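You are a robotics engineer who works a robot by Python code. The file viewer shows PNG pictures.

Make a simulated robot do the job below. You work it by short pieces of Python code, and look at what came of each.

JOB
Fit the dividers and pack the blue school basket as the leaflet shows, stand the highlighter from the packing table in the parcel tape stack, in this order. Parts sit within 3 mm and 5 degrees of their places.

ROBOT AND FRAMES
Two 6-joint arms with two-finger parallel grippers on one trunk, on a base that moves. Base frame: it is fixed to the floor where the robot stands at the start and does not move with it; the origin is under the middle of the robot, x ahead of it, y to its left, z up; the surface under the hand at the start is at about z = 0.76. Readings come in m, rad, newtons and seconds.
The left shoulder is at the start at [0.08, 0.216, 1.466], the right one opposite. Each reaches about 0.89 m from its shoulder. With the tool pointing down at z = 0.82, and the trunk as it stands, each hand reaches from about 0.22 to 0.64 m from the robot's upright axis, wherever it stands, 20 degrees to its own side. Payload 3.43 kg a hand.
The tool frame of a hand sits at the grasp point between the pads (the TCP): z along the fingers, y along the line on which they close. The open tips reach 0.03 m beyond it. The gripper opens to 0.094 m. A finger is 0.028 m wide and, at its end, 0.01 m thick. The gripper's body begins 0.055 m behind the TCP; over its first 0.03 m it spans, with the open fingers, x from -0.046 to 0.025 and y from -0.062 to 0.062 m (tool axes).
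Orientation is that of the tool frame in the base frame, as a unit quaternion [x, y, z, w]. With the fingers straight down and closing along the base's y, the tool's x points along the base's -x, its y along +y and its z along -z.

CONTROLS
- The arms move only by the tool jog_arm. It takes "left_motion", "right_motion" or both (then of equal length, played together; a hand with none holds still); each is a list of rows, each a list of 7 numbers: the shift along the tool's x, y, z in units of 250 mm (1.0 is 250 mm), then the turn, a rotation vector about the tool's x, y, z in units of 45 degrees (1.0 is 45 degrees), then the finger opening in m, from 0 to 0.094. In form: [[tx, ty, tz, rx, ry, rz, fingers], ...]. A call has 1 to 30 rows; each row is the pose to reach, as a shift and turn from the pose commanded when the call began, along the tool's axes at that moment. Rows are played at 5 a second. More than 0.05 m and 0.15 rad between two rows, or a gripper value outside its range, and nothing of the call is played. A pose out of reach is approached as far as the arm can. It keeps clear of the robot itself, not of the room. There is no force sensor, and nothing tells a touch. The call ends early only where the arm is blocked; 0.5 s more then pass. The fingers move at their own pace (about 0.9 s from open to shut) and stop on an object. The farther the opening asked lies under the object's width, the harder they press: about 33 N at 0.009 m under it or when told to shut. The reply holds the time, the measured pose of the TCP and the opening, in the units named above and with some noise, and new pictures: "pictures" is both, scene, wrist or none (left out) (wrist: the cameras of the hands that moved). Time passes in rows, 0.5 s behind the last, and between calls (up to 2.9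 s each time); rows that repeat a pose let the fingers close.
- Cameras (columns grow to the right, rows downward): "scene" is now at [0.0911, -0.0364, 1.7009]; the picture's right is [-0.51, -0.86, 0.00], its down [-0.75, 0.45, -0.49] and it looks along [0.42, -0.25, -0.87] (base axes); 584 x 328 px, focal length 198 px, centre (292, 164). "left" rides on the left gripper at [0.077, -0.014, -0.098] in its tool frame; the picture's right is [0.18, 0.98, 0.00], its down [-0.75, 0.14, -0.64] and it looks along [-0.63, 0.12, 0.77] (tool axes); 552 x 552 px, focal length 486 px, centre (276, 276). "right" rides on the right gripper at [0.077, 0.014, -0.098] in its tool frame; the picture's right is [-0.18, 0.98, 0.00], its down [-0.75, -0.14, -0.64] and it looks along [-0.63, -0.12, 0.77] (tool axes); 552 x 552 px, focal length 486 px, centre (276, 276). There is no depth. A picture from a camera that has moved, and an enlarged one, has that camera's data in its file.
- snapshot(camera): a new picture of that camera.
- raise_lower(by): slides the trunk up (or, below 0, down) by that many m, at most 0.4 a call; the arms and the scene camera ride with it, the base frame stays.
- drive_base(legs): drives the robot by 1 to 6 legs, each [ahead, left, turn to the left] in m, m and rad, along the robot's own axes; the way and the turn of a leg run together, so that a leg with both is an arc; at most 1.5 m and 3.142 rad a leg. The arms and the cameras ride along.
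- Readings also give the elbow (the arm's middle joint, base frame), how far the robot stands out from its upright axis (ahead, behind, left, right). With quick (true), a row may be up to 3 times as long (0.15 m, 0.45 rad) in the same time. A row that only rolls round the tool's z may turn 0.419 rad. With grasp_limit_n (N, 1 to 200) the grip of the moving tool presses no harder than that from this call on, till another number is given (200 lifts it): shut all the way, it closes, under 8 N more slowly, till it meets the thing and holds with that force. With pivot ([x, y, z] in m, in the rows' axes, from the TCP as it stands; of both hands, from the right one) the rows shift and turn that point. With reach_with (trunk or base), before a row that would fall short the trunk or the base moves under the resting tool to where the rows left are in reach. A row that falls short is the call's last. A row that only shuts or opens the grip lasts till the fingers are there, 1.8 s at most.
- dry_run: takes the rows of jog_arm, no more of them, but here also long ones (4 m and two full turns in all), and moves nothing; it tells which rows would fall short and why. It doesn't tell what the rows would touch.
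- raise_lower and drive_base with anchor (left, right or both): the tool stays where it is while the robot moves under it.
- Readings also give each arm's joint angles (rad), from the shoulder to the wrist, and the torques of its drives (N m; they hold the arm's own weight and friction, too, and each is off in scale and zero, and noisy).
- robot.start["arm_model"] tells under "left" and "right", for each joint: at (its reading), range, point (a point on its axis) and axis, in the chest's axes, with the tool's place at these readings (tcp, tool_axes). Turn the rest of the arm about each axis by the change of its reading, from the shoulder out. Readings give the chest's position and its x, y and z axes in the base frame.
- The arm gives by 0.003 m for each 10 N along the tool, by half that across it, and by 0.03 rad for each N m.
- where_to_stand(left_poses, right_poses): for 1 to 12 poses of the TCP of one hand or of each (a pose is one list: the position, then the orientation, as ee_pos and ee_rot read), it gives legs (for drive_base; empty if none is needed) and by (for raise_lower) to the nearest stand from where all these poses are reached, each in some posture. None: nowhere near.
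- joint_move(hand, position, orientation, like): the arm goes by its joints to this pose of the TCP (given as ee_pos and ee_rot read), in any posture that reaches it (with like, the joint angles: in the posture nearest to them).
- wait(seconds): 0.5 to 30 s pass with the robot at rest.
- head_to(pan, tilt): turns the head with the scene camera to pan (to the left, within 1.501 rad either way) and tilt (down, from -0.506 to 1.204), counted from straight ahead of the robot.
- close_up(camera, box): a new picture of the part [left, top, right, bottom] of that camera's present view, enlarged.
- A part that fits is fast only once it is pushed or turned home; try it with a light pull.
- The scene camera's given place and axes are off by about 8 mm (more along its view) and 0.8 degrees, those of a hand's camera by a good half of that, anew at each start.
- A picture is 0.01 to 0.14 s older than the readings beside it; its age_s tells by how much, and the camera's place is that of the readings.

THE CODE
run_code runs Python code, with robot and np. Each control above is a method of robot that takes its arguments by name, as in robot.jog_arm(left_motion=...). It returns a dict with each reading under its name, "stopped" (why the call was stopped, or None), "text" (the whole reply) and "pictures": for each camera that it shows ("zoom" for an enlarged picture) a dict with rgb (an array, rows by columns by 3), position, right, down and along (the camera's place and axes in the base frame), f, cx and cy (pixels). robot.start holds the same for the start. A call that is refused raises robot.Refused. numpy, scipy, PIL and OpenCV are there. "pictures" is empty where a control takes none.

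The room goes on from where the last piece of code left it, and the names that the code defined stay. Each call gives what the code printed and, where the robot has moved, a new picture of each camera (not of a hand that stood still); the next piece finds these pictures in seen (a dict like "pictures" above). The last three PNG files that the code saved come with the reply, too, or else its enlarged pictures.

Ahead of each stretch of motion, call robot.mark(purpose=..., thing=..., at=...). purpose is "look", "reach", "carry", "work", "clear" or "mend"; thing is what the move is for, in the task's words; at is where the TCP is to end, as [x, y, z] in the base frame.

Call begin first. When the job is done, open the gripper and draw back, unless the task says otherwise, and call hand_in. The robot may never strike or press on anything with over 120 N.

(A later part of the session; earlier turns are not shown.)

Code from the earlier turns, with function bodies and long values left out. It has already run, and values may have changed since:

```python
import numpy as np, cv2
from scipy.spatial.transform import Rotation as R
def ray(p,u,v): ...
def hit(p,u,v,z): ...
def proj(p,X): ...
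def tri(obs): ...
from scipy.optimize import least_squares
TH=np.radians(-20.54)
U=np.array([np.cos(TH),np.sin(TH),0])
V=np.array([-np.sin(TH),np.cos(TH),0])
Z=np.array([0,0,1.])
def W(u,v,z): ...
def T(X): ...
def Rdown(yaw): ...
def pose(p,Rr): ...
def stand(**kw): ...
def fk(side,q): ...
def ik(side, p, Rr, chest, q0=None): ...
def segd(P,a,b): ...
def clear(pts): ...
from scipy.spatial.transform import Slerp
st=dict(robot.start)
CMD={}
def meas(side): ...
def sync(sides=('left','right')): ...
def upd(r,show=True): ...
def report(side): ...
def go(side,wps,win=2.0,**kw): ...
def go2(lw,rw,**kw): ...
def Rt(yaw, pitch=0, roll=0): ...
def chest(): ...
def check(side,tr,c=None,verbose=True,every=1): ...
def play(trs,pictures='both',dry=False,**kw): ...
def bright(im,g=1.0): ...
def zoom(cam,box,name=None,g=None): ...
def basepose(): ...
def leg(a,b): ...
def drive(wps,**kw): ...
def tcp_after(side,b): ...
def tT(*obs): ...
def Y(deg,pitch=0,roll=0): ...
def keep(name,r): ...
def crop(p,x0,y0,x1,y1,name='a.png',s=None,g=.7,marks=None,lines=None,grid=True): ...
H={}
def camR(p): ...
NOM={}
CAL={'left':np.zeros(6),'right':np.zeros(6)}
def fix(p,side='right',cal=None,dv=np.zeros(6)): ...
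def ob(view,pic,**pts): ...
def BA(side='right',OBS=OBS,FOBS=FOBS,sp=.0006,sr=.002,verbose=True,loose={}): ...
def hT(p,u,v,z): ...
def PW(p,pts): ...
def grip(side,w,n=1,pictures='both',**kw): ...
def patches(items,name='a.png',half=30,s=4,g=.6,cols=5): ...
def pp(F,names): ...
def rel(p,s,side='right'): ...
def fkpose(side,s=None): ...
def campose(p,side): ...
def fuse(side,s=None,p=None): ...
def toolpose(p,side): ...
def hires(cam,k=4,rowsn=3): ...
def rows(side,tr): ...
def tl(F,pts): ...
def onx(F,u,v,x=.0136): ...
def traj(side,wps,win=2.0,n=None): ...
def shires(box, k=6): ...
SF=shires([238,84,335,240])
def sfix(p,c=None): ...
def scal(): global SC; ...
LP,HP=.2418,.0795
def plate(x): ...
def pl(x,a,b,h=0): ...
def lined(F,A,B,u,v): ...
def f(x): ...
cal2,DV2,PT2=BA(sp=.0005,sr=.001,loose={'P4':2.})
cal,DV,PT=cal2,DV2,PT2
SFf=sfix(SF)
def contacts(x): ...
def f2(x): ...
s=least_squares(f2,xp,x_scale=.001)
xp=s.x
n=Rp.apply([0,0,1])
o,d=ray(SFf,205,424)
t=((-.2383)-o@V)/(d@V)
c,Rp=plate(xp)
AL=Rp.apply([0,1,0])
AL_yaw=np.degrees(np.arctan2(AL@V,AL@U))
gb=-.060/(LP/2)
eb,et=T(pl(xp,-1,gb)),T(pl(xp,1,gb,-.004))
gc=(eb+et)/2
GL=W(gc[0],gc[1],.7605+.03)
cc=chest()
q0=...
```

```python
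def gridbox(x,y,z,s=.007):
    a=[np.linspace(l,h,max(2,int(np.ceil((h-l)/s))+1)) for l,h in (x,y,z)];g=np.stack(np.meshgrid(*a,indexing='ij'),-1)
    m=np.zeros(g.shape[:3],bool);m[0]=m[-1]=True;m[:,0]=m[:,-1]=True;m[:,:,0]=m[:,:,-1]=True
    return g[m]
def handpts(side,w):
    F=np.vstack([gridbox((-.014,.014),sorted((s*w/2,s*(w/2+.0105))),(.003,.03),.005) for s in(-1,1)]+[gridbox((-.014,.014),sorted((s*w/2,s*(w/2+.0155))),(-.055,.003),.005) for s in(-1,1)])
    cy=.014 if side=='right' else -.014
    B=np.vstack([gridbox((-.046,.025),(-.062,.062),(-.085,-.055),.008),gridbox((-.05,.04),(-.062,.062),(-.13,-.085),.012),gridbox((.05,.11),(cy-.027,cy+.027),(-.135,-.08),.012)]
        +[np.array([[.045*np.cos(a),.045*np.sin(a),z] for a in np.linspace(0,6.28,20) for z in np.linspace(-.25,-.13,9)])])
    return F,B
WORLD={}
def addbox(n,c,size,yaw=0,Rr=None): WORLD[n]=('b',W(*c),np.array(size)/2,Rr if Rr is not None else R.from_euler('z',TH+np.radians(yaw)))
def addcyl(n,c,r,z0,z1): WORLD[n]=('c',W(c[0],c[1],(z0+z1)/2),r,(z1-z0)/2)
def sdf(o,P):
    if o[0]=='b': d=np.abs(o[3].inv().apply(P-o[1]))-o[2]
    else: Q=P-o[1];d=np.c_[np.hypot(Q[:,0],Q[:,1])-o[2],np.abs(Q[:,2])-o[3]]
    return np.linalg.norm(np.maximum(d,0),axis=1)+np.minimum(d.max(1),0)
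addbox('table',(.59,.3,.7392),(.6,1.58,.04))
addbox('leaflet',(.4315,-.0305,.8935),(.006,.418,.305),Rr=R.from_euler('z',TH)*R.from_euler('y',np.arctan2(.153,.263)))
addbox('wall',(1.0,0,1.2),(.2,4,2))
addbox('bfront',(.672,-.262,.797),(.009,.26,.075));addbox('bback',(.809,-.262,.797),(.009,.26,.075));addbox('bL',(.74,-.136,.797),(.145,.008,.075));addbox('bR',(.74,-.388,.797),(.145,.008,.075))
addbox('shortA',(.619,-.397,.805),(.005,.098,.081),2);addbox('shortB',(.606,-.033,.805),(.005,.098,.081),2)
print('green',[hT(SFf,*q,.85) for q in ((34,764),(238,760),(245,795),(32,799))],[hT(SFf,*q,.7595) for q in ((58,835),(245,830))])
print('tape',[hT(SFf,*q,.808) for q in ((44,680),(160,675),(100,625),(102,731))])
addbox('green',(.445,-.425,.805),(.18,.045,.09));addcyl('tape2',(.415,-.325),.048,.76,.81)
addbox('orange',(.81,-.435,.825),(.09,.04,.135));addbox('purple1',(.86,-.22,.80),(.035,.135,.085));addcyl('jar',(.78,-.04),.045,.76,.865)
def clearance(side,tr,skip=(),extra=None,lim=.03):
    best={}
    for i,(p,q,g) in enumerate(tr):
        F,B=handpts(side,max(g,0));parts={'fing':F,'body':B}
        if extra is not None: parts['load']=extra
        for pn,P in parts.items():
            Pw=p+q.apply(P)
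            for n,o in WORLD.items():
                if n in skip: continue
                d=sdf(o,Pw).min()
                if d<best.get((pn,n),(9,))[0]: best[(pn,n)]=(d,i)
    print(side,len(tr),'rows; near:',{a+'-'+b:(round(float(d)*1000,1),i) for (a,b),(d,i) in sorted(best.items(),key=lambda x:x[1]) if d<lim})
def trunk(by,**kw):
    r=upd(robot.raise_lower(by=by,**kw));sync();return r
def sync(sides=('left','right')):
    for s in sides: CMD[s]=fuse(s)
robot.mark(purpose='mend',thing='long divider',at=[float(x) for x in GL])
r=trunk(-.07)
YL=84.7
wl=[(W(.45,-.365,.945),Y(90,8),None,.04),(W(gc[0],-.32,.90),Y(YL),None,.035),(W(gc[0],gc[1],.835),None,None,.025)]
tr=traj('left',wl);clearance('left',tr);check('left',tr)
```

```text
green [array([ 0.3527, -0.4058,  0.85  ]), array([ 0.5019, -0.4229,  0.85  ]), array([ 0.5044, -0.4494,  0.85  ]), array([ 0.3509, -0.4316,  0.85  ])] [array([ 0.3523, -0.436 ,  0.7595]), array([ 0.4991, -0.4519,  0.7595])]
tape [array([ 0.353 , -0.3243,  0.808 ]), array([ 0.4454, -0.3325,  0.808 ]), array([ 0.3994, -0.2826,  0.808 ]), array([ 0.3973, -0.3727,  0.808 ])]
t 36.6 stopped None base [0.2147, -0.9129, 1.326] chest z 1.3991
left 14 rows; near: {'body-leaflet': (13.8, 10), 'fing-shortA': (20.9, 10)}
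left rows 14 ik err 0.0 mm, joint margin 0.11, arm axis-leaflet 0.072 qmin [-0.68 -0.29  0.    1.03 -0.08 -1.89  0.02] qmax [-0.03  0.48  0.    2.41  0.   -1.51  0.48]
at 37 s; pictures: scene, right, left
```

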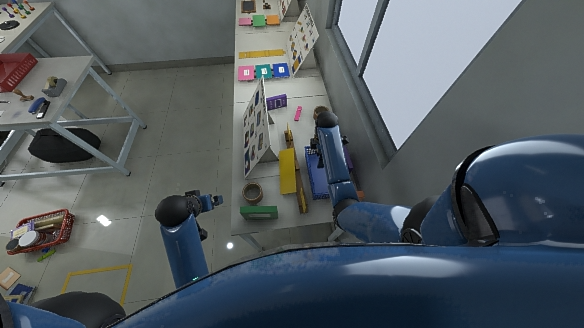

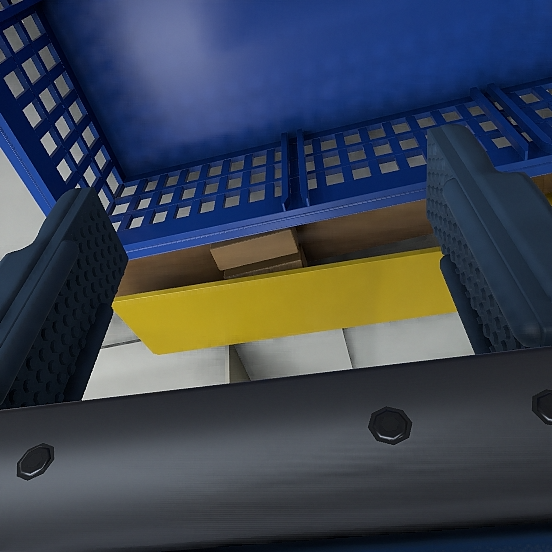

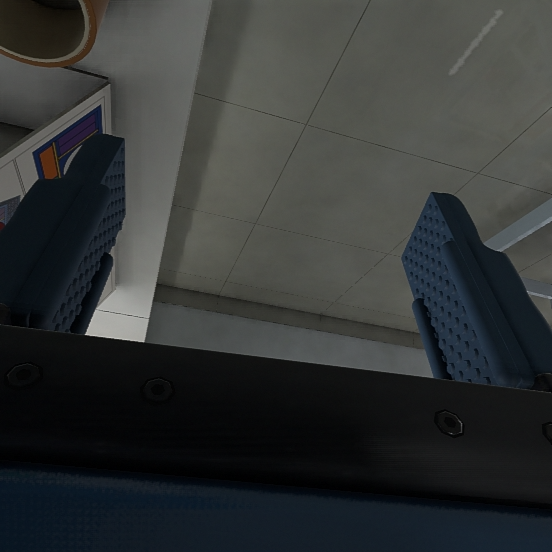

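```python
H['G']=hires('right')
wl=[(W(.45,-.375,.945),Y(90,8),None,.04),(W(.568,-.337,.90),Y(YL,2),None,.035),(W(.566,-.305,.845),Y(YL,1),None,.025),(W(gc[0],gc[1],.825),Y(YL),None,.02)]
tr=traj('left',wl);clearance('left',tr)
r=keep('L1',play({'left':tr}))
H['L1']=hires('left');FL1=fix(H['L1'],'left')
def plate_lines(F,x): return [proj(F,np.array([pl(x,a,b) for a,b in ((1,-.6),(1,1),(-1,1),(-1,-.6))]))]
crop(H['L1'],0,0,2208,1656,'a.png',s=.55,marks=proj(FL1,np.array(list(PT.values()))),lines=plate_lines(FL1,xp))
ZS=zoom('scene',[255,140,335,230],'b.png',.8)
print(T(FL1['tp']))
```

```text
left 15 rows; near: {'fing-shortA': (6.1, 10), 'body-leaflet': (25.2, 12)}
t 40.0 stopped None base [0.2147, -0.913, 1.326] chest z 1.3991
left T [ 0.5644 -0.2863  0.8232] err mm [ 0.3 -1.8 -1.8] rot err deg [-0.04  0.32  0.11] w 0.094 q [-0.656, 0.487, 0.0, 0.99, -0.002, -1.478, 0.45]
[ 0.5639 -0.2857  0.8234]
at 40 s; pictures: scene, left, a.png, b.png
```

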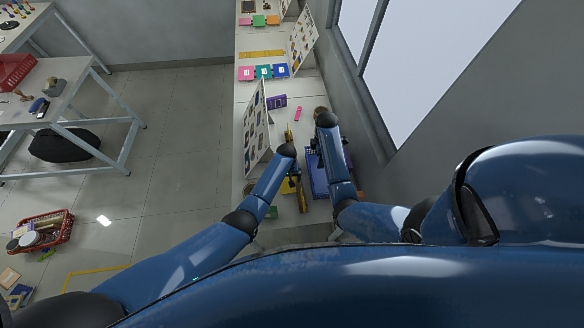

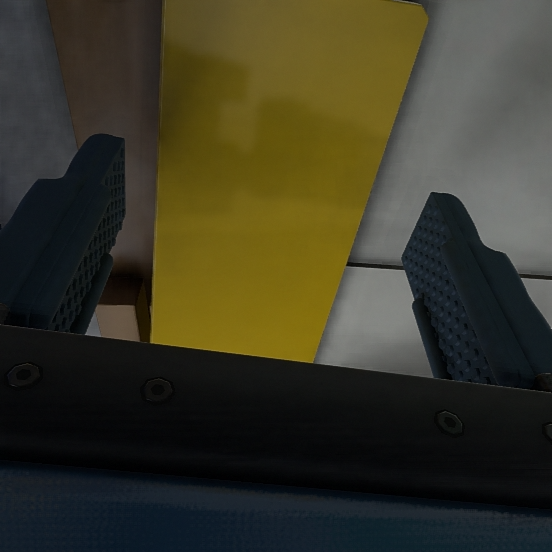

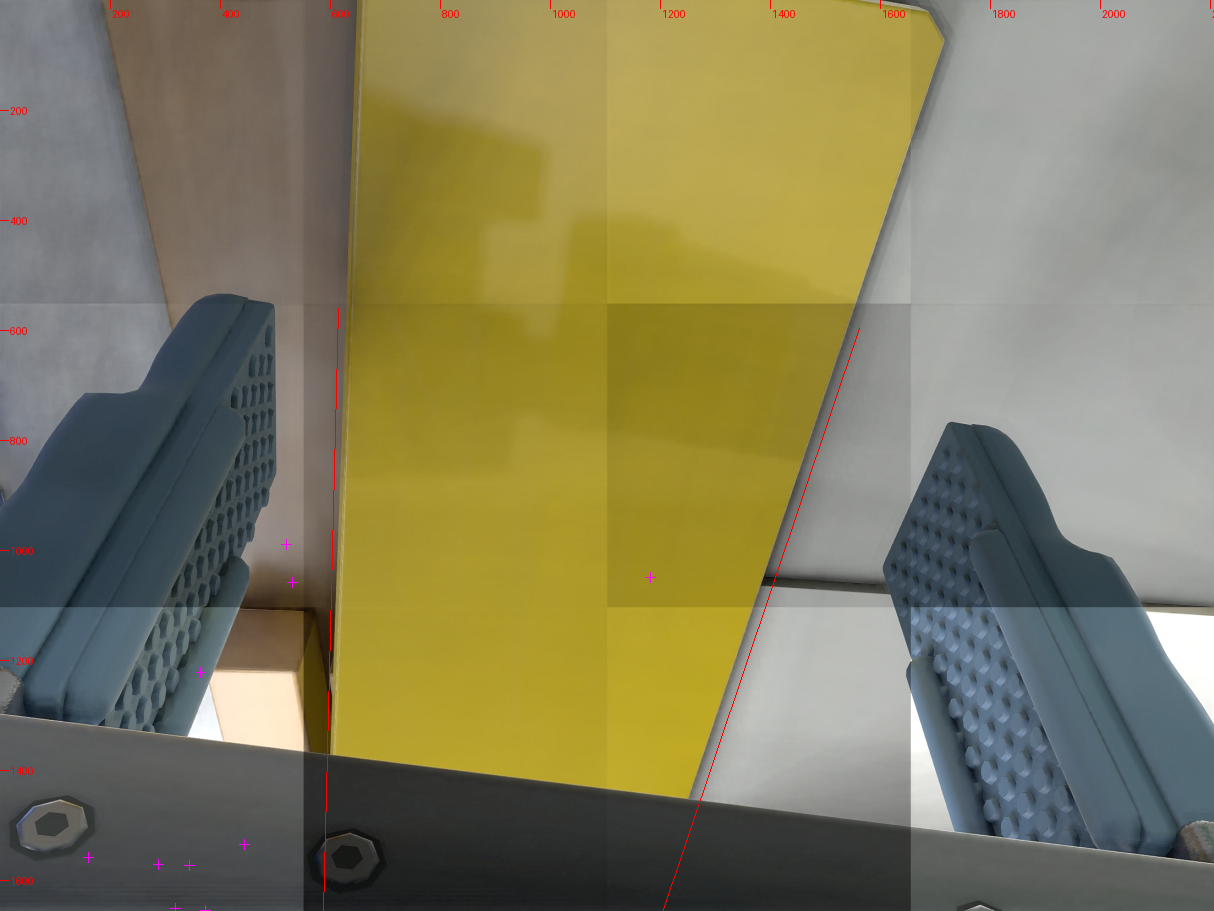

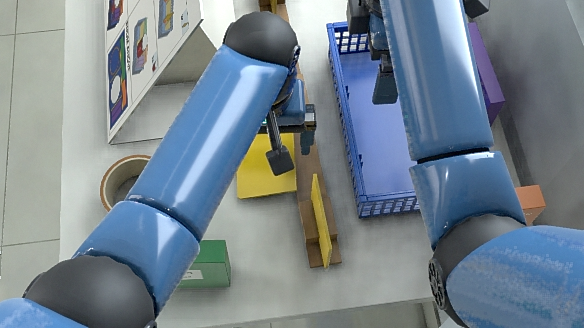

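```python
p=H['L1'];NOM['left']=(NOM['left'][0],NOM['left'][1])
LF=[(-1,1,497,555),(-1,-1,500,866),(1,1,1727,770),(1,-1,1607,1033)]
def fl(x):
    F=fix(p,'left',x[:6],np.r_[x[6:9],0,0,0]);r=[]
    for sy,sx,u,v in LF: r+=list((proj(F,F['tp']+F['tq'].apply([.0001+sx*.0136,sy*(.047+.0008),.0295]))-[u,v])/3)
    xx=xp.copy();xx[:3]+=x[9:12]
    r+=[lined(F,pl(xx,1,-.9),pl(xx,1,0),*q)/3 for q in ((660,0),(609,1372))]+[lined(F,pl(xx,-1,-.9),pl(xx,-1,0),*q)/3 for q in ((1717,75),(1255,1452))]
    r+=[lined(F,pl(xx,-1,-1),pl(xx,1,-1),1688,20)/3]
    r+=[lined(F,PT['foot'],W(.355,-.2391,.7618),*q)/4 for q in ((1390,1064),(1650,1082))]
    return np.r_[r,x[:3]/.003,x[3:6]/.006,x[6:9]/.0007,x[9:12]/.0008]
s=least_squares(fl,np.zeros(12),x_scale=.001);print(s.x[:3]*1000,np.degrees(s.x[3:6]),T(s.x[6:9])*1000,s.x[9:]*1000,s.fun.round(1))
CAL['left']=s.x[:6];FL1=fix(p,'left',dv=np.r_[s.x[6:9],0,0,0]);xq=xp.copy();xq[:3]+=s.x[9:12]
for nm,X in dict(bottom=pl(xq,-1,gb),top=pl(xq,1,gb,-.004),bottom0=pl(xq,-1,gb-.12),top0=pl(xq,1,gb-.12,-.004)).items(): print(nm,FL1['tq'].inv().apply(X-FL1['tp'])*1000)
print(T(FL1['tp']),np.degrees(T((FL1['tq']*CMD['left'][1].inv()).as_rotvec())))
```

```text
[ 4.5518 -1.4025 -7.0299] [-0.0821  0.0079 -0.2397] [-0.1701 -0.3807 -0.2531] [0.2238 0.1019 0.0213] [-0.2  0.3 -0.1 -0.5  0.2 -0.3  0.1  0.7  0.   0.  -0.2  0.4 -0.   0.2
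  0.1  1.5 -0.5 -2.3 -0.2  0.  -0.7 -0.4 -0.4 -0.4  0.3  0.1  0. ]
bottom [-1.924  38.1853 57.9109]
top [ -1.7492 -39.3739  37.589 ]
bottom0 [12.5697 38.0529 58.5408]
top0 [ 12.7445 -39.5063  38.2189]
[ 0.5637 -0.286   0.8231] [-0.0581  0.1601  0.0862]
at 40 s; pictures: none, as the robot has not moved
```

```python
_play=play
def play(trs,skip=(),extra=None,minc=.008,**kw):
    for s_,tr in trs.items():
        b=clearance(s_,tr,skip,extra if not isinstance(extra,dict) else extra.get(s_))
        if not kw.get('dry') and b<minc: raise RuntimeError('too close, nothing moved')
    return _play(trs,**kw)
def clearance(side,tr,skip=(),extra=None,lim=.025):
    best={}
    for i,(p,q,g) in enumerate(tr):
        F,B=handpts(side,max(g,0));parts={'fing':F,'body':B}
        if extra is not None: parts['load']=extra
        for pn,P in parts.items():
            Pw=p+q.apply(P)
            for n,o in WORLD.items():
                if n in skip or pn+'-'+n in skip: continue
                d=sdf(o,Pw).min()
                if d<best.get((pn,n),(9,))[0]: best[(pn,n)]=(d,i)
    print(side,len(tr),'rows; near:',{a+'-'+b:(round(float(d)*1000,1),i) for (a,b),(d,i) in sorted(best.items(),key=lambda x:x[1]) if d<lim})
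    return min(v[0] for v in best.values())
tr=traj('left',[(W(gc[0]+.0008,gc[1],.7903),Y(YL),None,.012)])
p,q,_=tr[-1]
r=keep('L2',play({'left':tr+[(p,q,0.0)]*2},skip=('fing-table',),grasp_limit_n=14))
H['L2']=hires('left');FL2=fix(H['L2'],'left');print(T(FL2['tp']))
crop(H['L2'],0,0,2208,1656,'a.png',s=.55,lines=plate_lines(FL2,xq))
```

```text
left 7 rows; near: {'body-green': (23.5, 4)}
t 42.6 stopped None base [0.2147, -0.913, 1.326] chest z 1.3959
left T [ 0.5674 -0.2831  0.7958] err mm [2.5 1.3 5.5] rot err deg [-0.24 -1.26  0.01] w 0.0777 q [-0.651, 0.525, 0.0, 0.841, 0.023, -1.358, 0.436]
[ 0.5677 -0.283   0.7956]
at 43 s; pictures: scene, left, a.png
```

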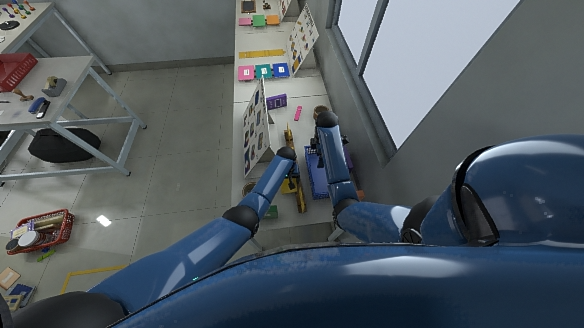

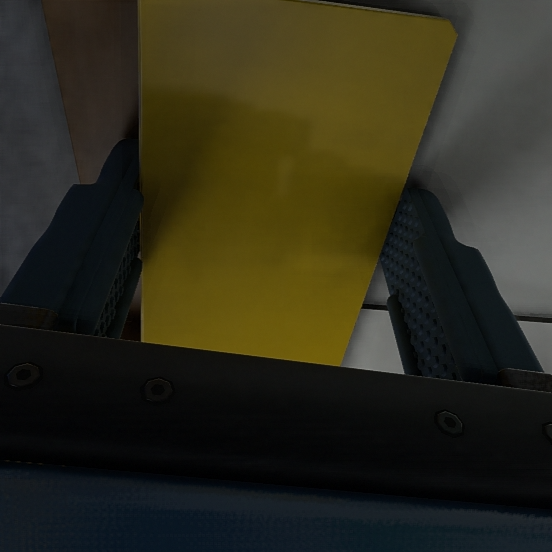

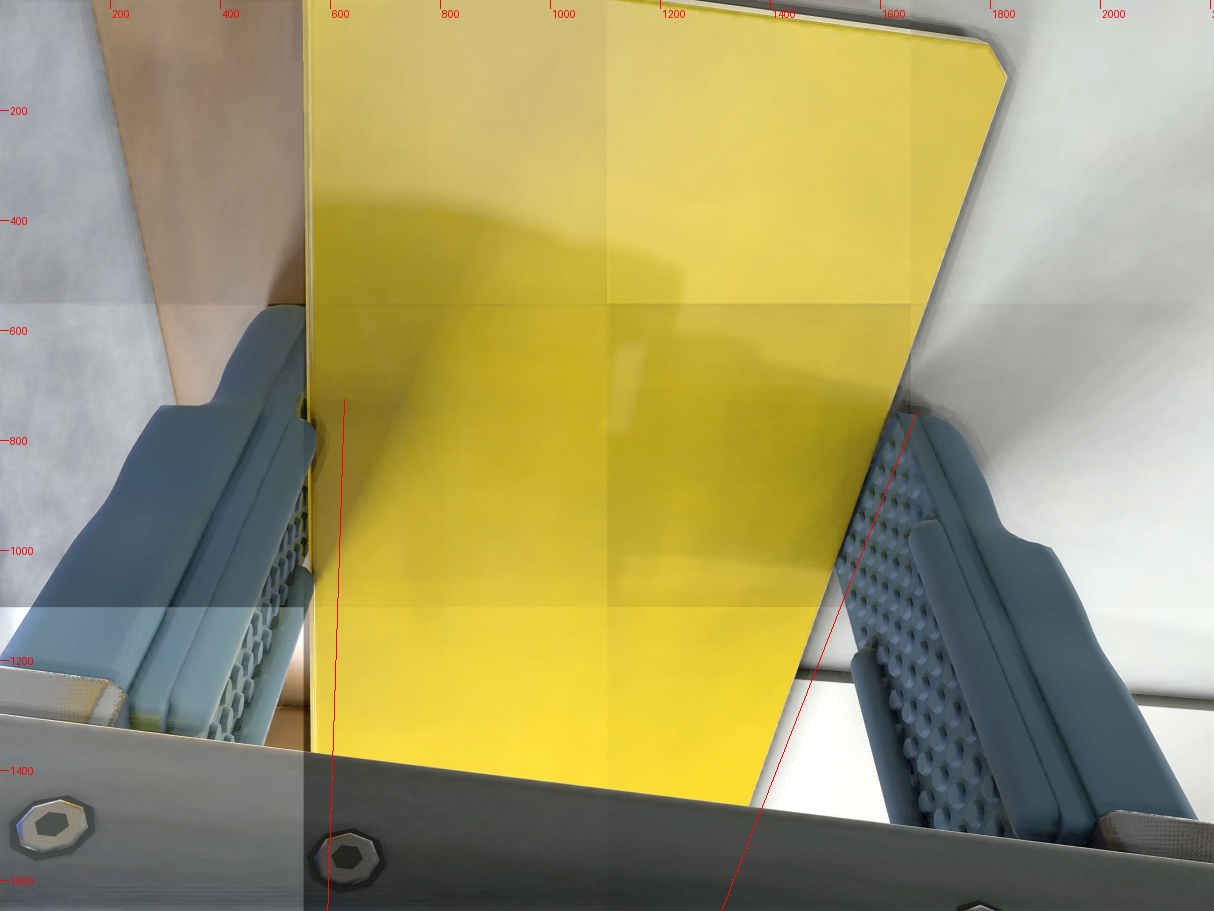

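```python
def f3(x):
    xx=np.r_[x,xp[6]];F=FL2
    r=[lined(F,pl(xx,1,-.9),pl(xx,1,0),*q)/2 for q in ((569,0),(573,1368))]+[lined(F,pl(xx,-1,-.9),pl(xx,-1,0),*q)/2 for q in ((1830,140),(1362,1466))]+[lined(F,pl(xx,-1,-1),pl(xx,1,-1),*q)/2 for q in ((1160,2),(1797,80))]
    c=contacts(xx)
    return np.r_[r,(c['corner'][2]-.7592)/.0005,(x[5]-xp[5])/.004,(x[4]-xp[4])/.02]
s=least_squares(f3,xp[:6],x_scale=.001);xq=np.r_[s.x,xp[6]];print(xq[:3],np.degrees(xq[3:6]),s.fun.round(1))
for b in (gb,gb-.1):
  for nm,X in dict(bottom=pl(xq,-1,b),top=pl(xq,1,b,-.004)).items(): print(nm,T(X),FL2['tq'].inv().apply(X-FL2['tp'])*1000)
print('holder base +u edge',hT(FL2,170,0,.7653),hT(FL2,318,725,.7653),'before',hT(FL1,187,0,.7653),hT(FL1,308,595,.7653))
print(r['text'])
Gr=hires('right');FG=fix(Gr);crop(Gr,900,700,2208,1600,'a.png',marks=proj(FG,np.array(list(PT.values()))),lines=plate_lines(FG,xq))
```

```text
[ 0.571  -0.2226  0.7811] [-4.5687 19.633   2.5876] [-1.   1.2  0.5 -0.4 -1.2  1.4 -0.6  0.2  2. ]
bottom [ 0.5295 -0.2794  0.7651] [ 0.0119 39.0621 29.5809]
top [ 0.606  -0.2854  0.7883] [ -1.266  -38.2104   8.2322]
bottom [ 0.5287 -0.2915  0.7646] [12.0848 38.7133 30.1206]
top [ 0.6053 -0.2974  0.7878] [ 10.8069 -38.5592   8.7719]
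holder base +u edge [ 0.6318 -0.3353  0.7653] [ 0.6309 -0.2845  0.7653] before [ 0.6362 -0.3325  0.7653] [ 0.635  -0.2852  0.7653]
t: 42.6
left_ee_pos: [0.432, -0.4642, 0.7958]
left_ee_rot: [-0.531, 0.847, -0.01, 0.005]
left_width: 0.0777
left_joint angles: [-0.651, 0.525, 0.0, 0.841, 0.023, -1.358, 0.436]
left_joint torques: [1.09, 11.48, 0.48, 4.2, -1.23, -0.08, 0.12]
left_elbow: [0.1939, -0.6541, 1.0991]
right_ee_pos: [0.5852, -0.4711, 0.9158]
right_ee_rot: [0.977, -0.213, 0.002, -0.001]
right_width: 0.0936
right_joint angles: [0.08, 0.258, 0.0, 1.637, -0.007, -1.894, -1.466]
right_joint torques: [0.09, 13.68, -0.1, 6.59, -0.06, 0.0, -0.02]
right_elbow: [0.4839, -0.7648, 1.0568]
left joints allow a turn about the tool's z of: [3.316, -2.443]
trunk travel left (down, up): [-0.727, 0.113]
robot x, y, heading: [0.2147, -0.913, 1.326]
stands out: [0.583, 0.394, 0.345, 0.352]
chest position: [0.2153, -0.9156, 1.3959]
chest axes: [[0.241, 0.9705, 0.0011], [-0.9705, 0.241, 0.0], [-0.0002, -0.0011, 1.0]]
head pan, tilt: [-0.25, 1.052]
at 43 s; pictures: a.png
```

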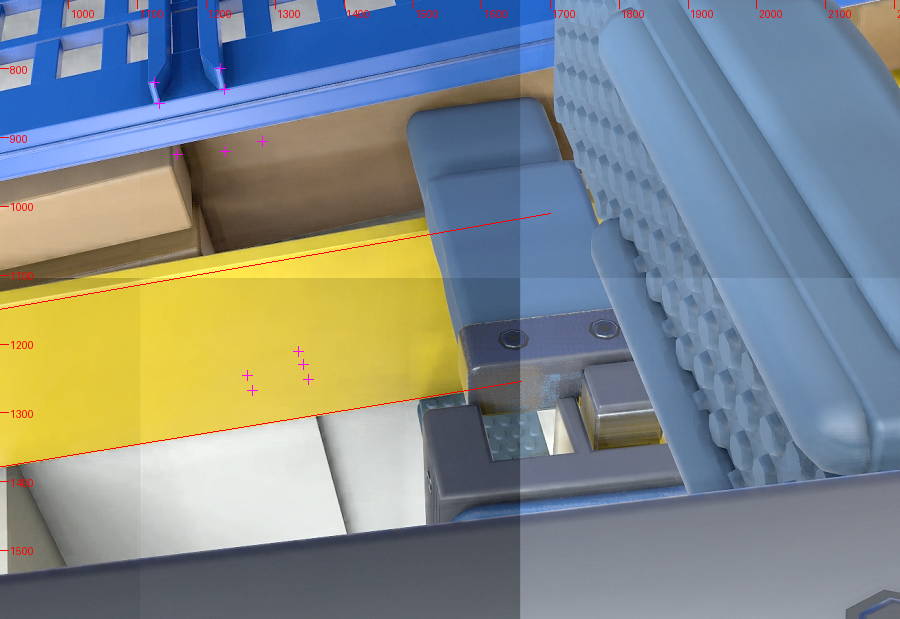

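```python
addbox('hbase',(.6125,-.215,.7623),(.038,.47,.006),1.2)
c,Rp=plate(xq);AL=Rp.apply([0,1,0]);YL=np.degrees(np.arctan2(AL@V,AL@U));ALh=AL*[1,1,0];ALh/=np.linalg.norm(ALh)
gb=-.065/(LP/2)
RG=R.from_rotvec(-ALh*np.radians(7))*Y(YL)
mid=(pl(xq,-1,gb)+pl(xq,1,gb,-.004))/2
zt_=RG.apply([0,0,1]);low=RG.apply([0,.0435+.009,.0296])
k=(.7598-low[2]-mid[2])/zt_[2];GL=mid+k*zt_
print(YL,T(GL),RG.inv().apply(pl(xq,-1,gb)-GL)*1000,RG.inv().apply(pl(xq,1,gb,-.004)-GL)*1000)
p0,q0=CMD['left'];pm,qm=fuse('left')
tr=[(p0+Z*.008,q0,.087)]*2+[((p0+GL)/2+Z*.009,Slerp([0,1],R.concatenate([q0,RG]))(.5),.087),(GL+Z*.005,RG,.087),(GL+Z*.001,RG,.087),(GL,RG,.087),(GL,RG,0.),(GL,RG,0.)]
clearance('left',tr);check('left',tr)
```

```text
86.30119831030298 [ 0.5651 -0.2872  0.7956] [-0.4925 39.5035 26.0471] [  0.4925 -39.5035  12.4321]
left 8 rows; near: {'fing-table': (0.0, 5), 'fing-hbase': (3.0, 0), 'body-leaflet': (9.0, 5), 'body-green': (24.4, 5)}
left rows 8 ik err 0.0 mm, joint margin 0.62, arm axis-leaflet 0.060 qmin [-0.66  0.46  0.    0.86  0.   -1.39  0.41] qmax [-0.61  0.52  0.    0.96  0.11 -1.35  0.45]
at 43 s; pictures: none, as the robot has not moved
```

```python
robot.mark(purpose='mend',thing='long divider',at=[float(x) for x in GL])
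r=keep('L3',play({'left':tr},skip=('fing-table','fing-hbase')))
H['L3']=hires('left');FL3=fix(H['L3'],'left');print(T(FL3['tp']),st['left_joint torques'])
crop(H['L3'],300,0,2208,1500,'a.png',s=.6,lines=plate_lines(FL3,xq))
```

```text
left 8 rows; near: {'body-leaflet': (9.0, 5), 'body-green': (24.4, 5)}
t 45.3 stopped None base [0.2147, -0.913, 1.326] chest z 1.3953
left T [ 0.5642 -0.2875  0.7957] err mm [-1.  -0.3  0.1] rot err deg [-0.25  0.08  0.11] w 0.0779 q [-0.614, 0.466, 0.0, 0.939, 0.112, -1.358, 0.417]
[ 0.5639 -0.2875  0.7954] [-0.97, 15.63, 0.44, 6.56, 0.19, 0.17, 0.16]
at 45 s; pictures: scene, left, a.png
```

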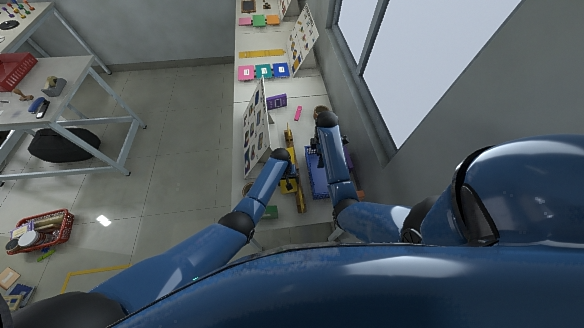

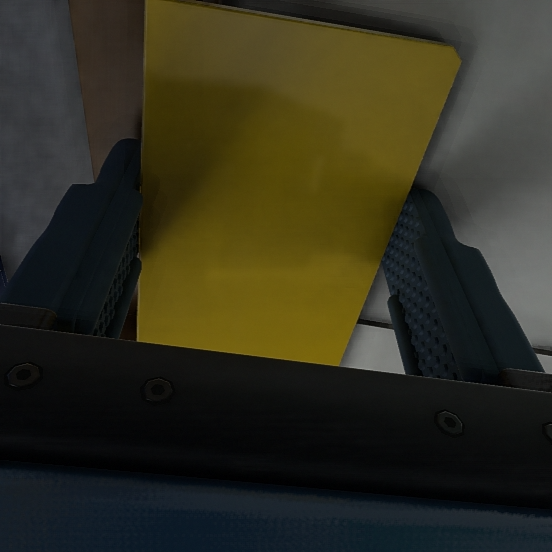

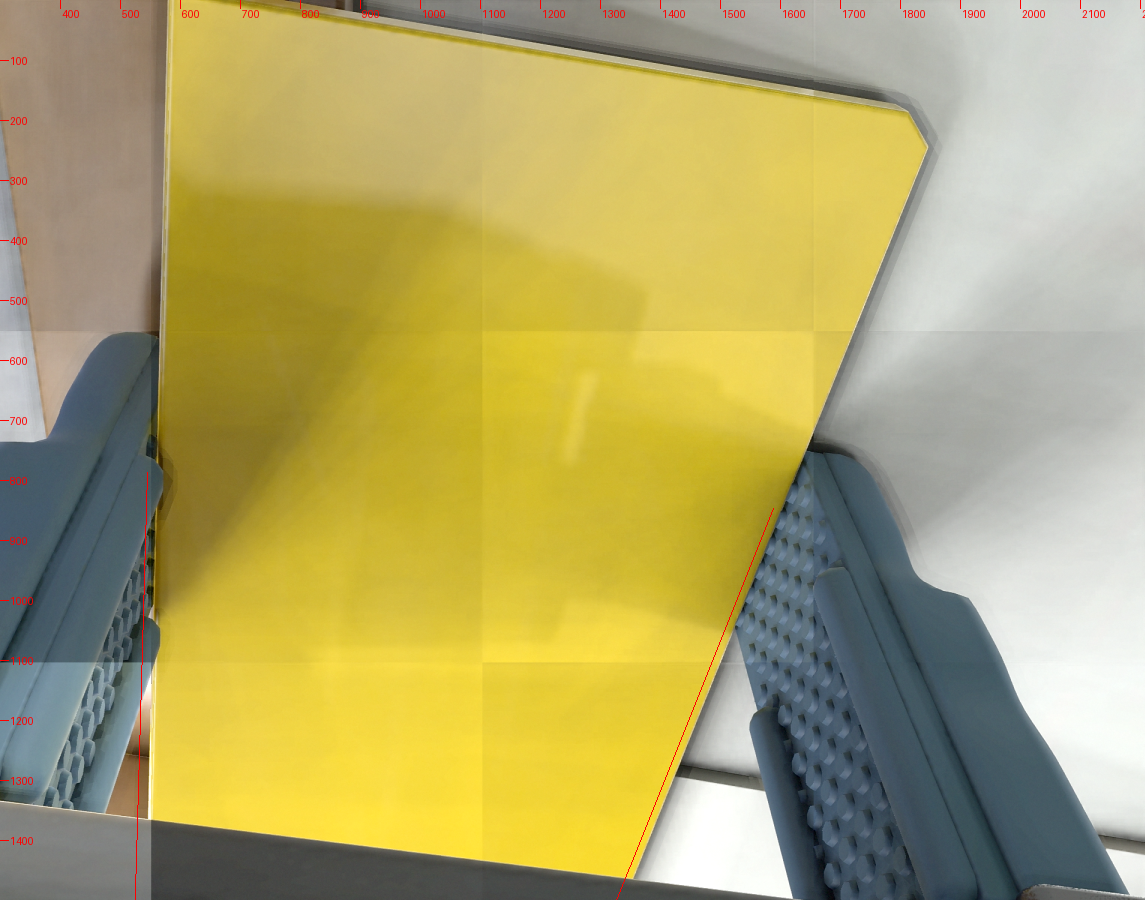

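```python
def f4(F,top,bot,end):
    # pose of the plate in the tool frame from its three visible edges
    def g(x):
        xx=np.r_[x,xp[6]]
        r=[lined(F,pl(xx,1,-.9),pl(xx,1,0),*q)/2 for q in top]+[lined(F,pl(xx,-1,-.9),pl(xx,-1,0),*q)/2 for q in bot]+[lined(F,pl(xx,-1,-1),pl(xx,1,-1),*q)/2 for q in end]
        yb=F['tq'].inv().apply(pl(xx,-1,gb)-F['tp'])[1];yt=F['tq'].inv().apply(pl(xx,1,gb,-.004)-F['tp'])[1]
        return np.r_[r,(yb+yt)/.0005,(yb-yt-.0785)/.0007]
    x0=xq[:6].copy();x0[2]+=F['tp'][2]-.7955
    s=least_squares(g,x0,x_scale=.001);xx=np.r_[s.x,xp[6]];print(xx[:3],np.degrees(xx[3:6]),s.fun.round(1))
    for nm,X in dict(bottom=pl(xx,-1,gb),top=pl(xx,1,gb,-.004)).items(): print(nm,F['tq'].inv().apply(X-F['tp'])*1000)
    return xx
x3=f4(FL3,((588,0),(552,1365)),((1847,243),(1358,1463)),((760,0),(1812,185)))
r=keep('L4',go('left',[(CMD['left'][0]+Z*.022,None,None,.008)],skip=('fing-table','fing-hbase'),minc=.005))
H['L4']=hires('left');FL4=fix(H['L4'],'left');print(T(FL4['tp']),st['left_joint torques'])
def moved(x,Fa,Fb,a,b,h=0): return Fb['tp']+Fb['tq'].apply(Fa['tq'].inv().apply(pl(x,a,b,h)-Fa['tp']))
crop(H['L4'],300,0,2208,1500,'a.png',s=.6,lines=[proj(FL4,np.array([moved(x3,FL3,FL4,a,b) for a,b in ((1,0),(1,-1),(-1,-1),(-1,0))]))])
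```

```text
[ 0.5695 -0.2232  0.7792] [-4.048  18.3833  2.2317] [ 0.1 -0.2 -0.  -0.   0.1 -0.2  0.2  1.1]
bottom [-0.0627 39.6716 26.6405]
top [  0.5648 -39.5958  14.6107]
left 5 rows; near: {'body-leaflet': (9.7, 0)}
t 46.6 stopped None base [0.2147, -0.913, 1.326] chest z 1.3953
left T [ 0.5645 -0.2865  0.8167] err mm [-0.6  0.8 -0.9] rot err deg [-0.33 -0.02  0.17] w 0.0778 q [-0.613, 0.447, 0.0, 1.037, 0.115, -1.436, 0.422]
[ 0.5648 -0.2866  0.8164] [-0.54, 16.82, 0.35, 7.51, 0.22, -0.03, 0.09]
at 47 s; pictures: scene, left, a.png
```

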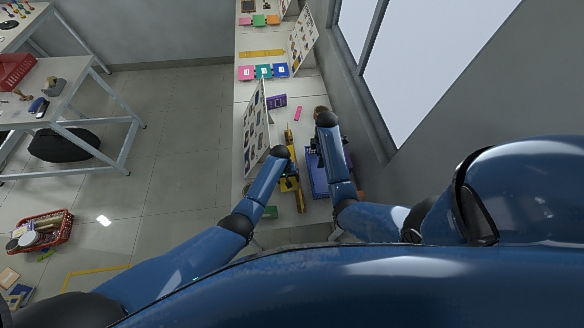

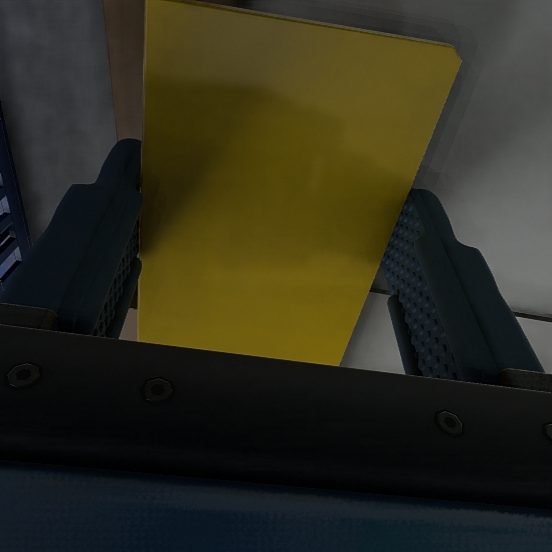

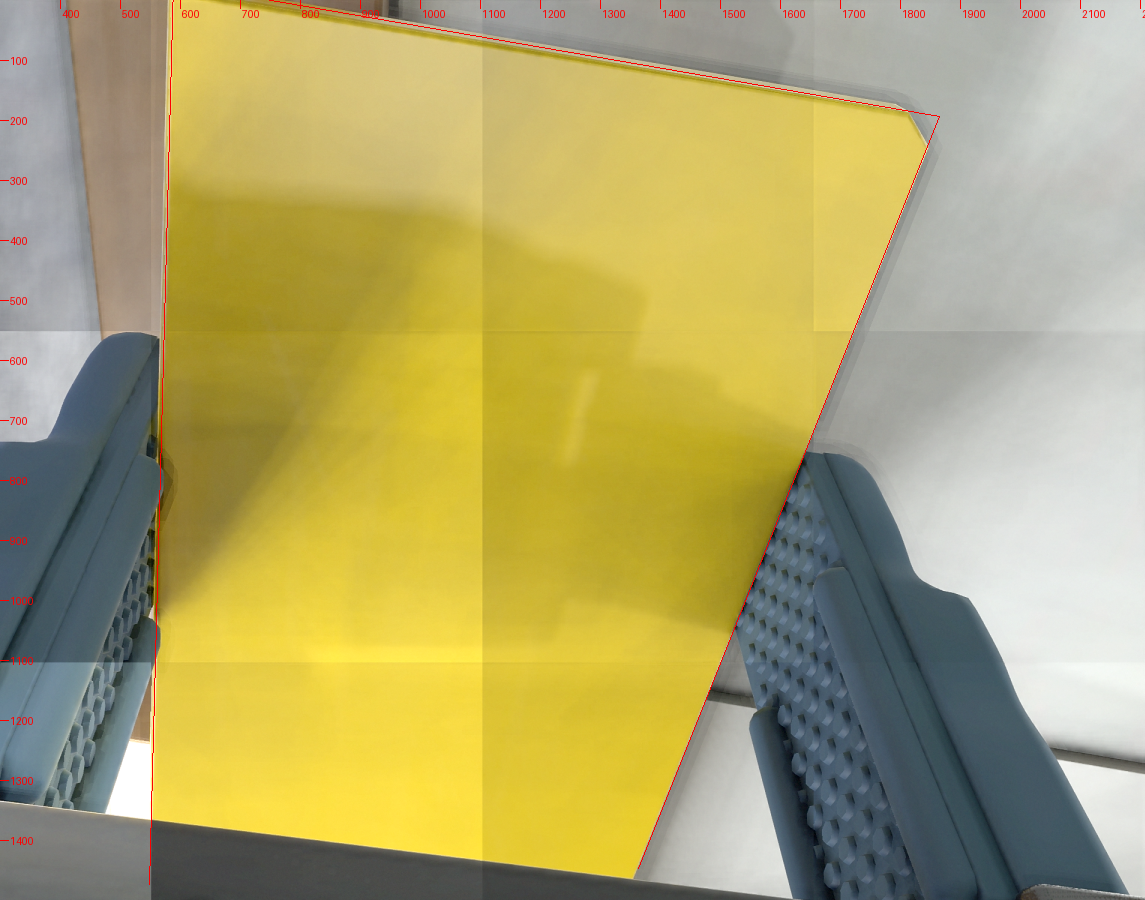

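```python
c3,R3=plate(x3);TP=(FL3['tq'].inv().apply(c3-FL3['tp']),FL3['tq'].inv()*R3)   # plate in the left tool frame
PLATE=gridbox((-.04,.04),(-LP/2,LP/2),(-.008,0),.01);LOADL=TP[0]+TP[1].apply(PLATE)
Rv=R.from_matrix(np.array([Z,V,-U]).T)
HC=W(.613,-.28,.925)
RHL=Rv*TP[1].inv();PHL=HC-RHL.apply(TP[0]);print(T(PHL),T(RHL.apply([0,0,1])))
p0,q0=CMD['left']
clearance('left',[(p0+Z*d,q0,.078) for d in np.linspace(0,.07,8)],extra=LOADL,skip=('hbase','table'))
robot.mark(purpose='mend',thing='long divider',at=[float(x) for x in PHL])
r=trunk(.07);print(st['left_width'],T(CMD['left'][0]),T(CMD['right'][0]))
q0=CMD['left'][1]
wl=[(W(.585,-.335,.915),Slerp([0,1],R.concatenate([q0,RHL]))(.1),None,.022),(PHL,RHL,None,.02,.11)]
wr=[(W(.705,-.245,.99),Y(235),.06,.03)]
def cl2(side,tr,w,**kw): return clearance(side,[(p,q,w) for p,q,g in tr],**kw)
tl_=traj('left',wl);tr_=traj('right',wr,n=len(tl_))
cl2('left',tl_,.078,extra=LOADL);check('left',tl_);check('right',tr_)
def mutual(tl_,tr_,wl=None,wr=None,load=None):
    from scipy.spatial import cKDTree
    out=[]
    for (p,q,g),(p2,q2,g2) in zip(tl_,tr_):
        A=np.vstack(handpts('left',g if wl is None else wl)+((load,) if load is not None else ()));B=np.vstack(handpts('right',g2 if wr is None else wr))
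        out.append(cKDTree(p+q.apply(A)).query(p2+q2.apply(B))[0].min())
    print('hands apart mm',np.round(np.array(out)*1000))
mutual(tl_,tr_,.078,load=LOADL)
```

```text
[ 0.5948 -0.3439  0.9291] [ 0.9791 -0.0408 -0.1991]
left 8 rows; near: {'body-leaflet': (-2.8, 7), 'load-shortA': (11.1, 0), 'load-shortB': (22.2, 0)}
t 48.0 stopped None base [0.2147, -0.913, 1.326] chest z 1.4647
0.0778 [ 0.5638 -0.2867  0.8854] [ 0.7128 -0.2346  0.9848]
left 15 rows; near: {'body-leaflet': (-2.6, 0)}
left rows 15 ik err 0.0 mm, joint margin 0.50, arm axis-leaflet 0.064 qmin [-0.64  0.18  0.    0.96  0.12 -1.5  -0.33] qmax [-0.36  0.42  0.    1.39  1.45 -1.28  0.46]
right rows 15 ik err 0.0 mm, joint margin 0.09, arm axis-leaflet 0.221 qmin [ 0.06  0.24  0.    1.64 -0.01 -1.92 -2.48] qmax [ 0.08  0.26  0.    1.68  0.   -1.89 -1.48]
hands apart mm [55. 52. 51. 54. 63. 57. 51. 47. 44. 41. 40. 40. 41. 42. 43.]
at 48 s; pictures: scene, right, left
```

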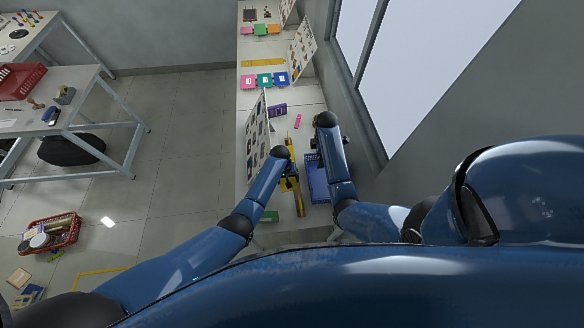

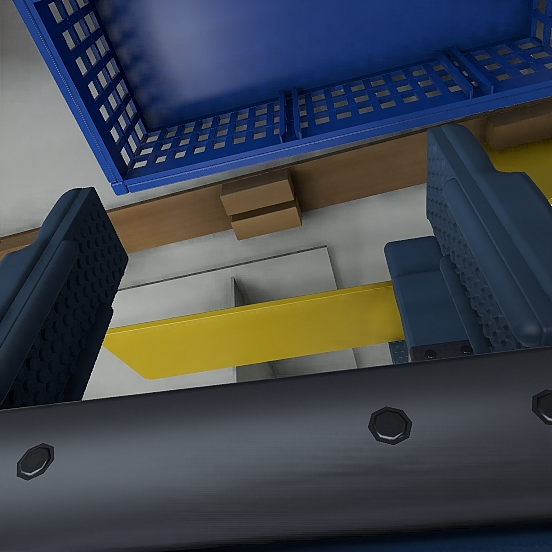

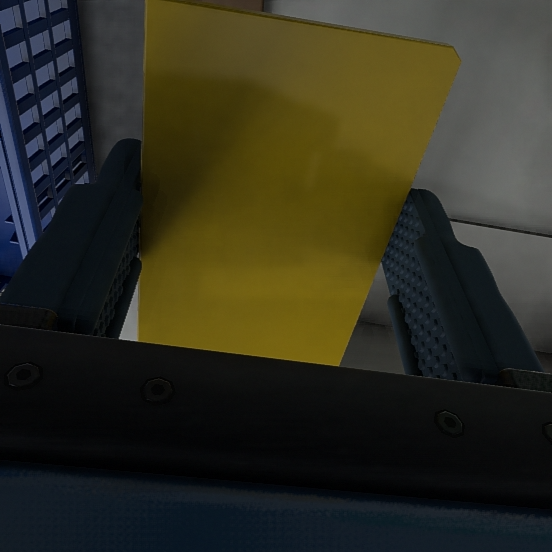

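```python
SG=shires([238,84,335,240]);SGf=sfix(SG)
print(SG['position']-SF['position'])
a=crop(SG,0,0,584,984,None,s=1.2,g=.8,marks=[(205,424),(161,16),(55,606)]);a.save('a.png')
ZS=zoom('scene',[270,135,345,190],'b.png',.7)
```

```text
[0.0001 0.0001 0.0004]
at 48 s; pictures: a.png, b.png
```

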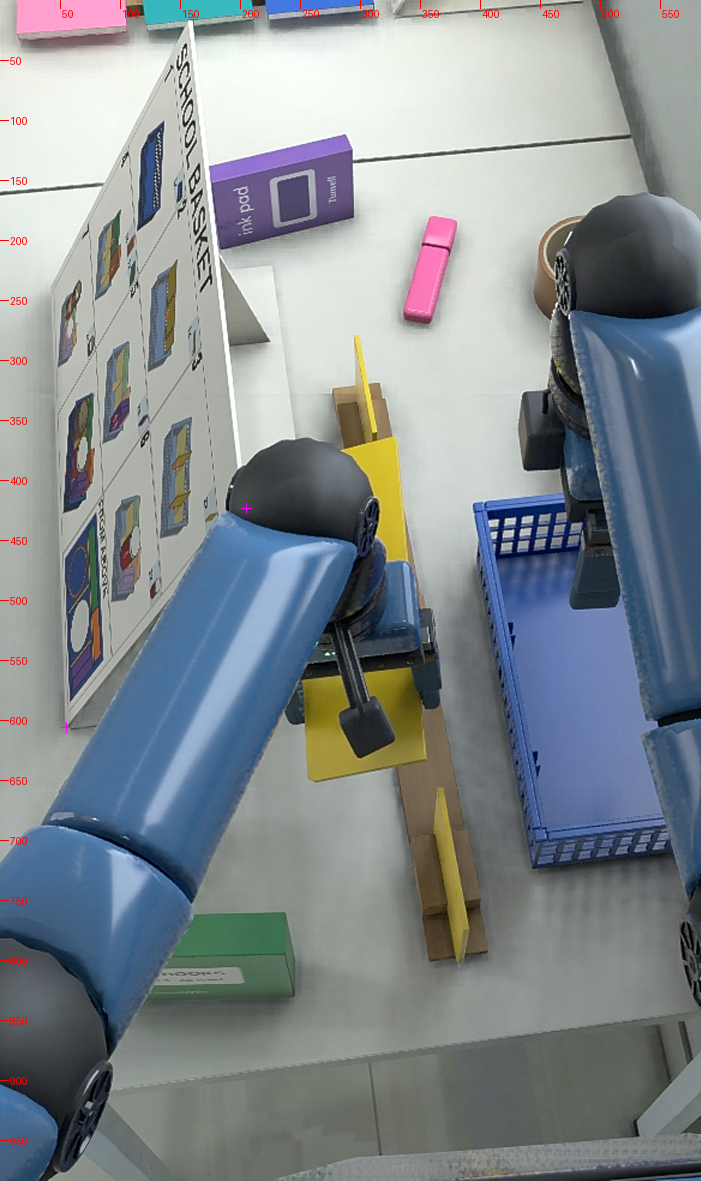

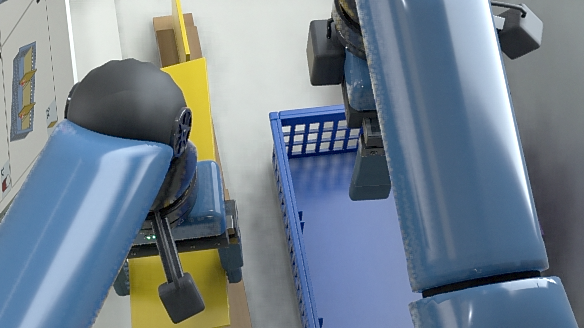

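```python
def handpts(side,w):
    F=np.vstack([gridbox((-.014,.014),sorted((s*w/2,s*(w/2+.0105))),(.003,.03),.005) for s in(-1,1)]+[gridbox((-.014,.014),sorted((s*w/2,s*(w/2+.0155))),(-.055,.003),.005) for s in(-1,1)])
    cy=.014 if side=='right' else -.014
    sph=np.array([[np.cos(a)*np.cos(b),np.sin(a)*np.cos(b),np.sin(b)] for a in np.linspace(0,6.28,20) for b in np.linspace(-1.5,1.5,9)])
    B=np.vstack([gridbox((-.026,.026),(-.063,.063),(-.118,-.055),.008),gridbox((-.049,-.02),(-.027,.027),(-.138,-.058),.01),gridbox((.062,.108),(cy-.021,cy+.021),(-.13,-.084),.01),gridbox((.03,.09),(min(0,cy)-.008,max(0,cy)+.008),(-.15,-.11),.012)]
        +[np.array([[.04*np.cos(a),.04*np.sin(a),z] for a in np.linspace(0,6.28,20) for z in np.linspace(-.2,-.12,7)]),sph*.046+[0,0,-.205]])
    return F,B
cl2('left',tl_,.078,extra=LOADL)
r=keep('H1',play({'left':tl_,'right':tr_},extra={'left':LOADL},minc=.005))
H['H1']=hires('right');FH1=fix(H['H1'])
def plate_now():
    p,q=fuse('left');return p+q.apply(TP[0]),q*TP[1]
def ppt(P,a,b,h=0): return P[0]+P[1].apply([a,b,h])
def outline(F,P,h=0): return proj(F,np.array([ppt(P,a*.04,b*LP/2,h) for a,b in ((1,1),(1,-1),(-1,-1),(-1,1),(1,1))]))
P=plate_now();print(T(P[0]),np.degrees(T((P[1]*Rv.inv()).as_rotvec())))
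crop(H['H1'],0,0,2208,1656,'a.png',s=.55,lines=[outline(FH1,P,-.004)])
ZS=zoom('scene',[255,150,345,225],'b.png',.7)
```

```text
left 15 rows; near: {'body-leaflet': (13.0, 0)}
left 15 rows; near: {'body-leaflet': (13.0, 0)}
right 15 rows; near: {}
t 51.6 stopped None base [0.2147, -0.913, 1.326] chest z 1.4647
left T [ 0.5959 -0.3432  0.9293] err mm [1.1 0.7 0.2] rot err deg [-0.03  0.22  0.02] w 0.0778 q [-0.354, 0.232, 0.0, 0.967, 1.449, -1.312, -0.325]
right T [ 0.7055 -0.2462  0.9907] err mm [ 0.5 -1.2  0.7] rot err deg [-0.21  0.27 -0.13] w 0.0599 q [0.066, 0.236, 0.0, 1.684, 0.003, -1.922, -2.478]
[ 0.6128 -0.279   0.9251] [-0.0157  0.2034  0.15  ]
at 52 s; pictures: scene, right, left, a.png, b.png
```

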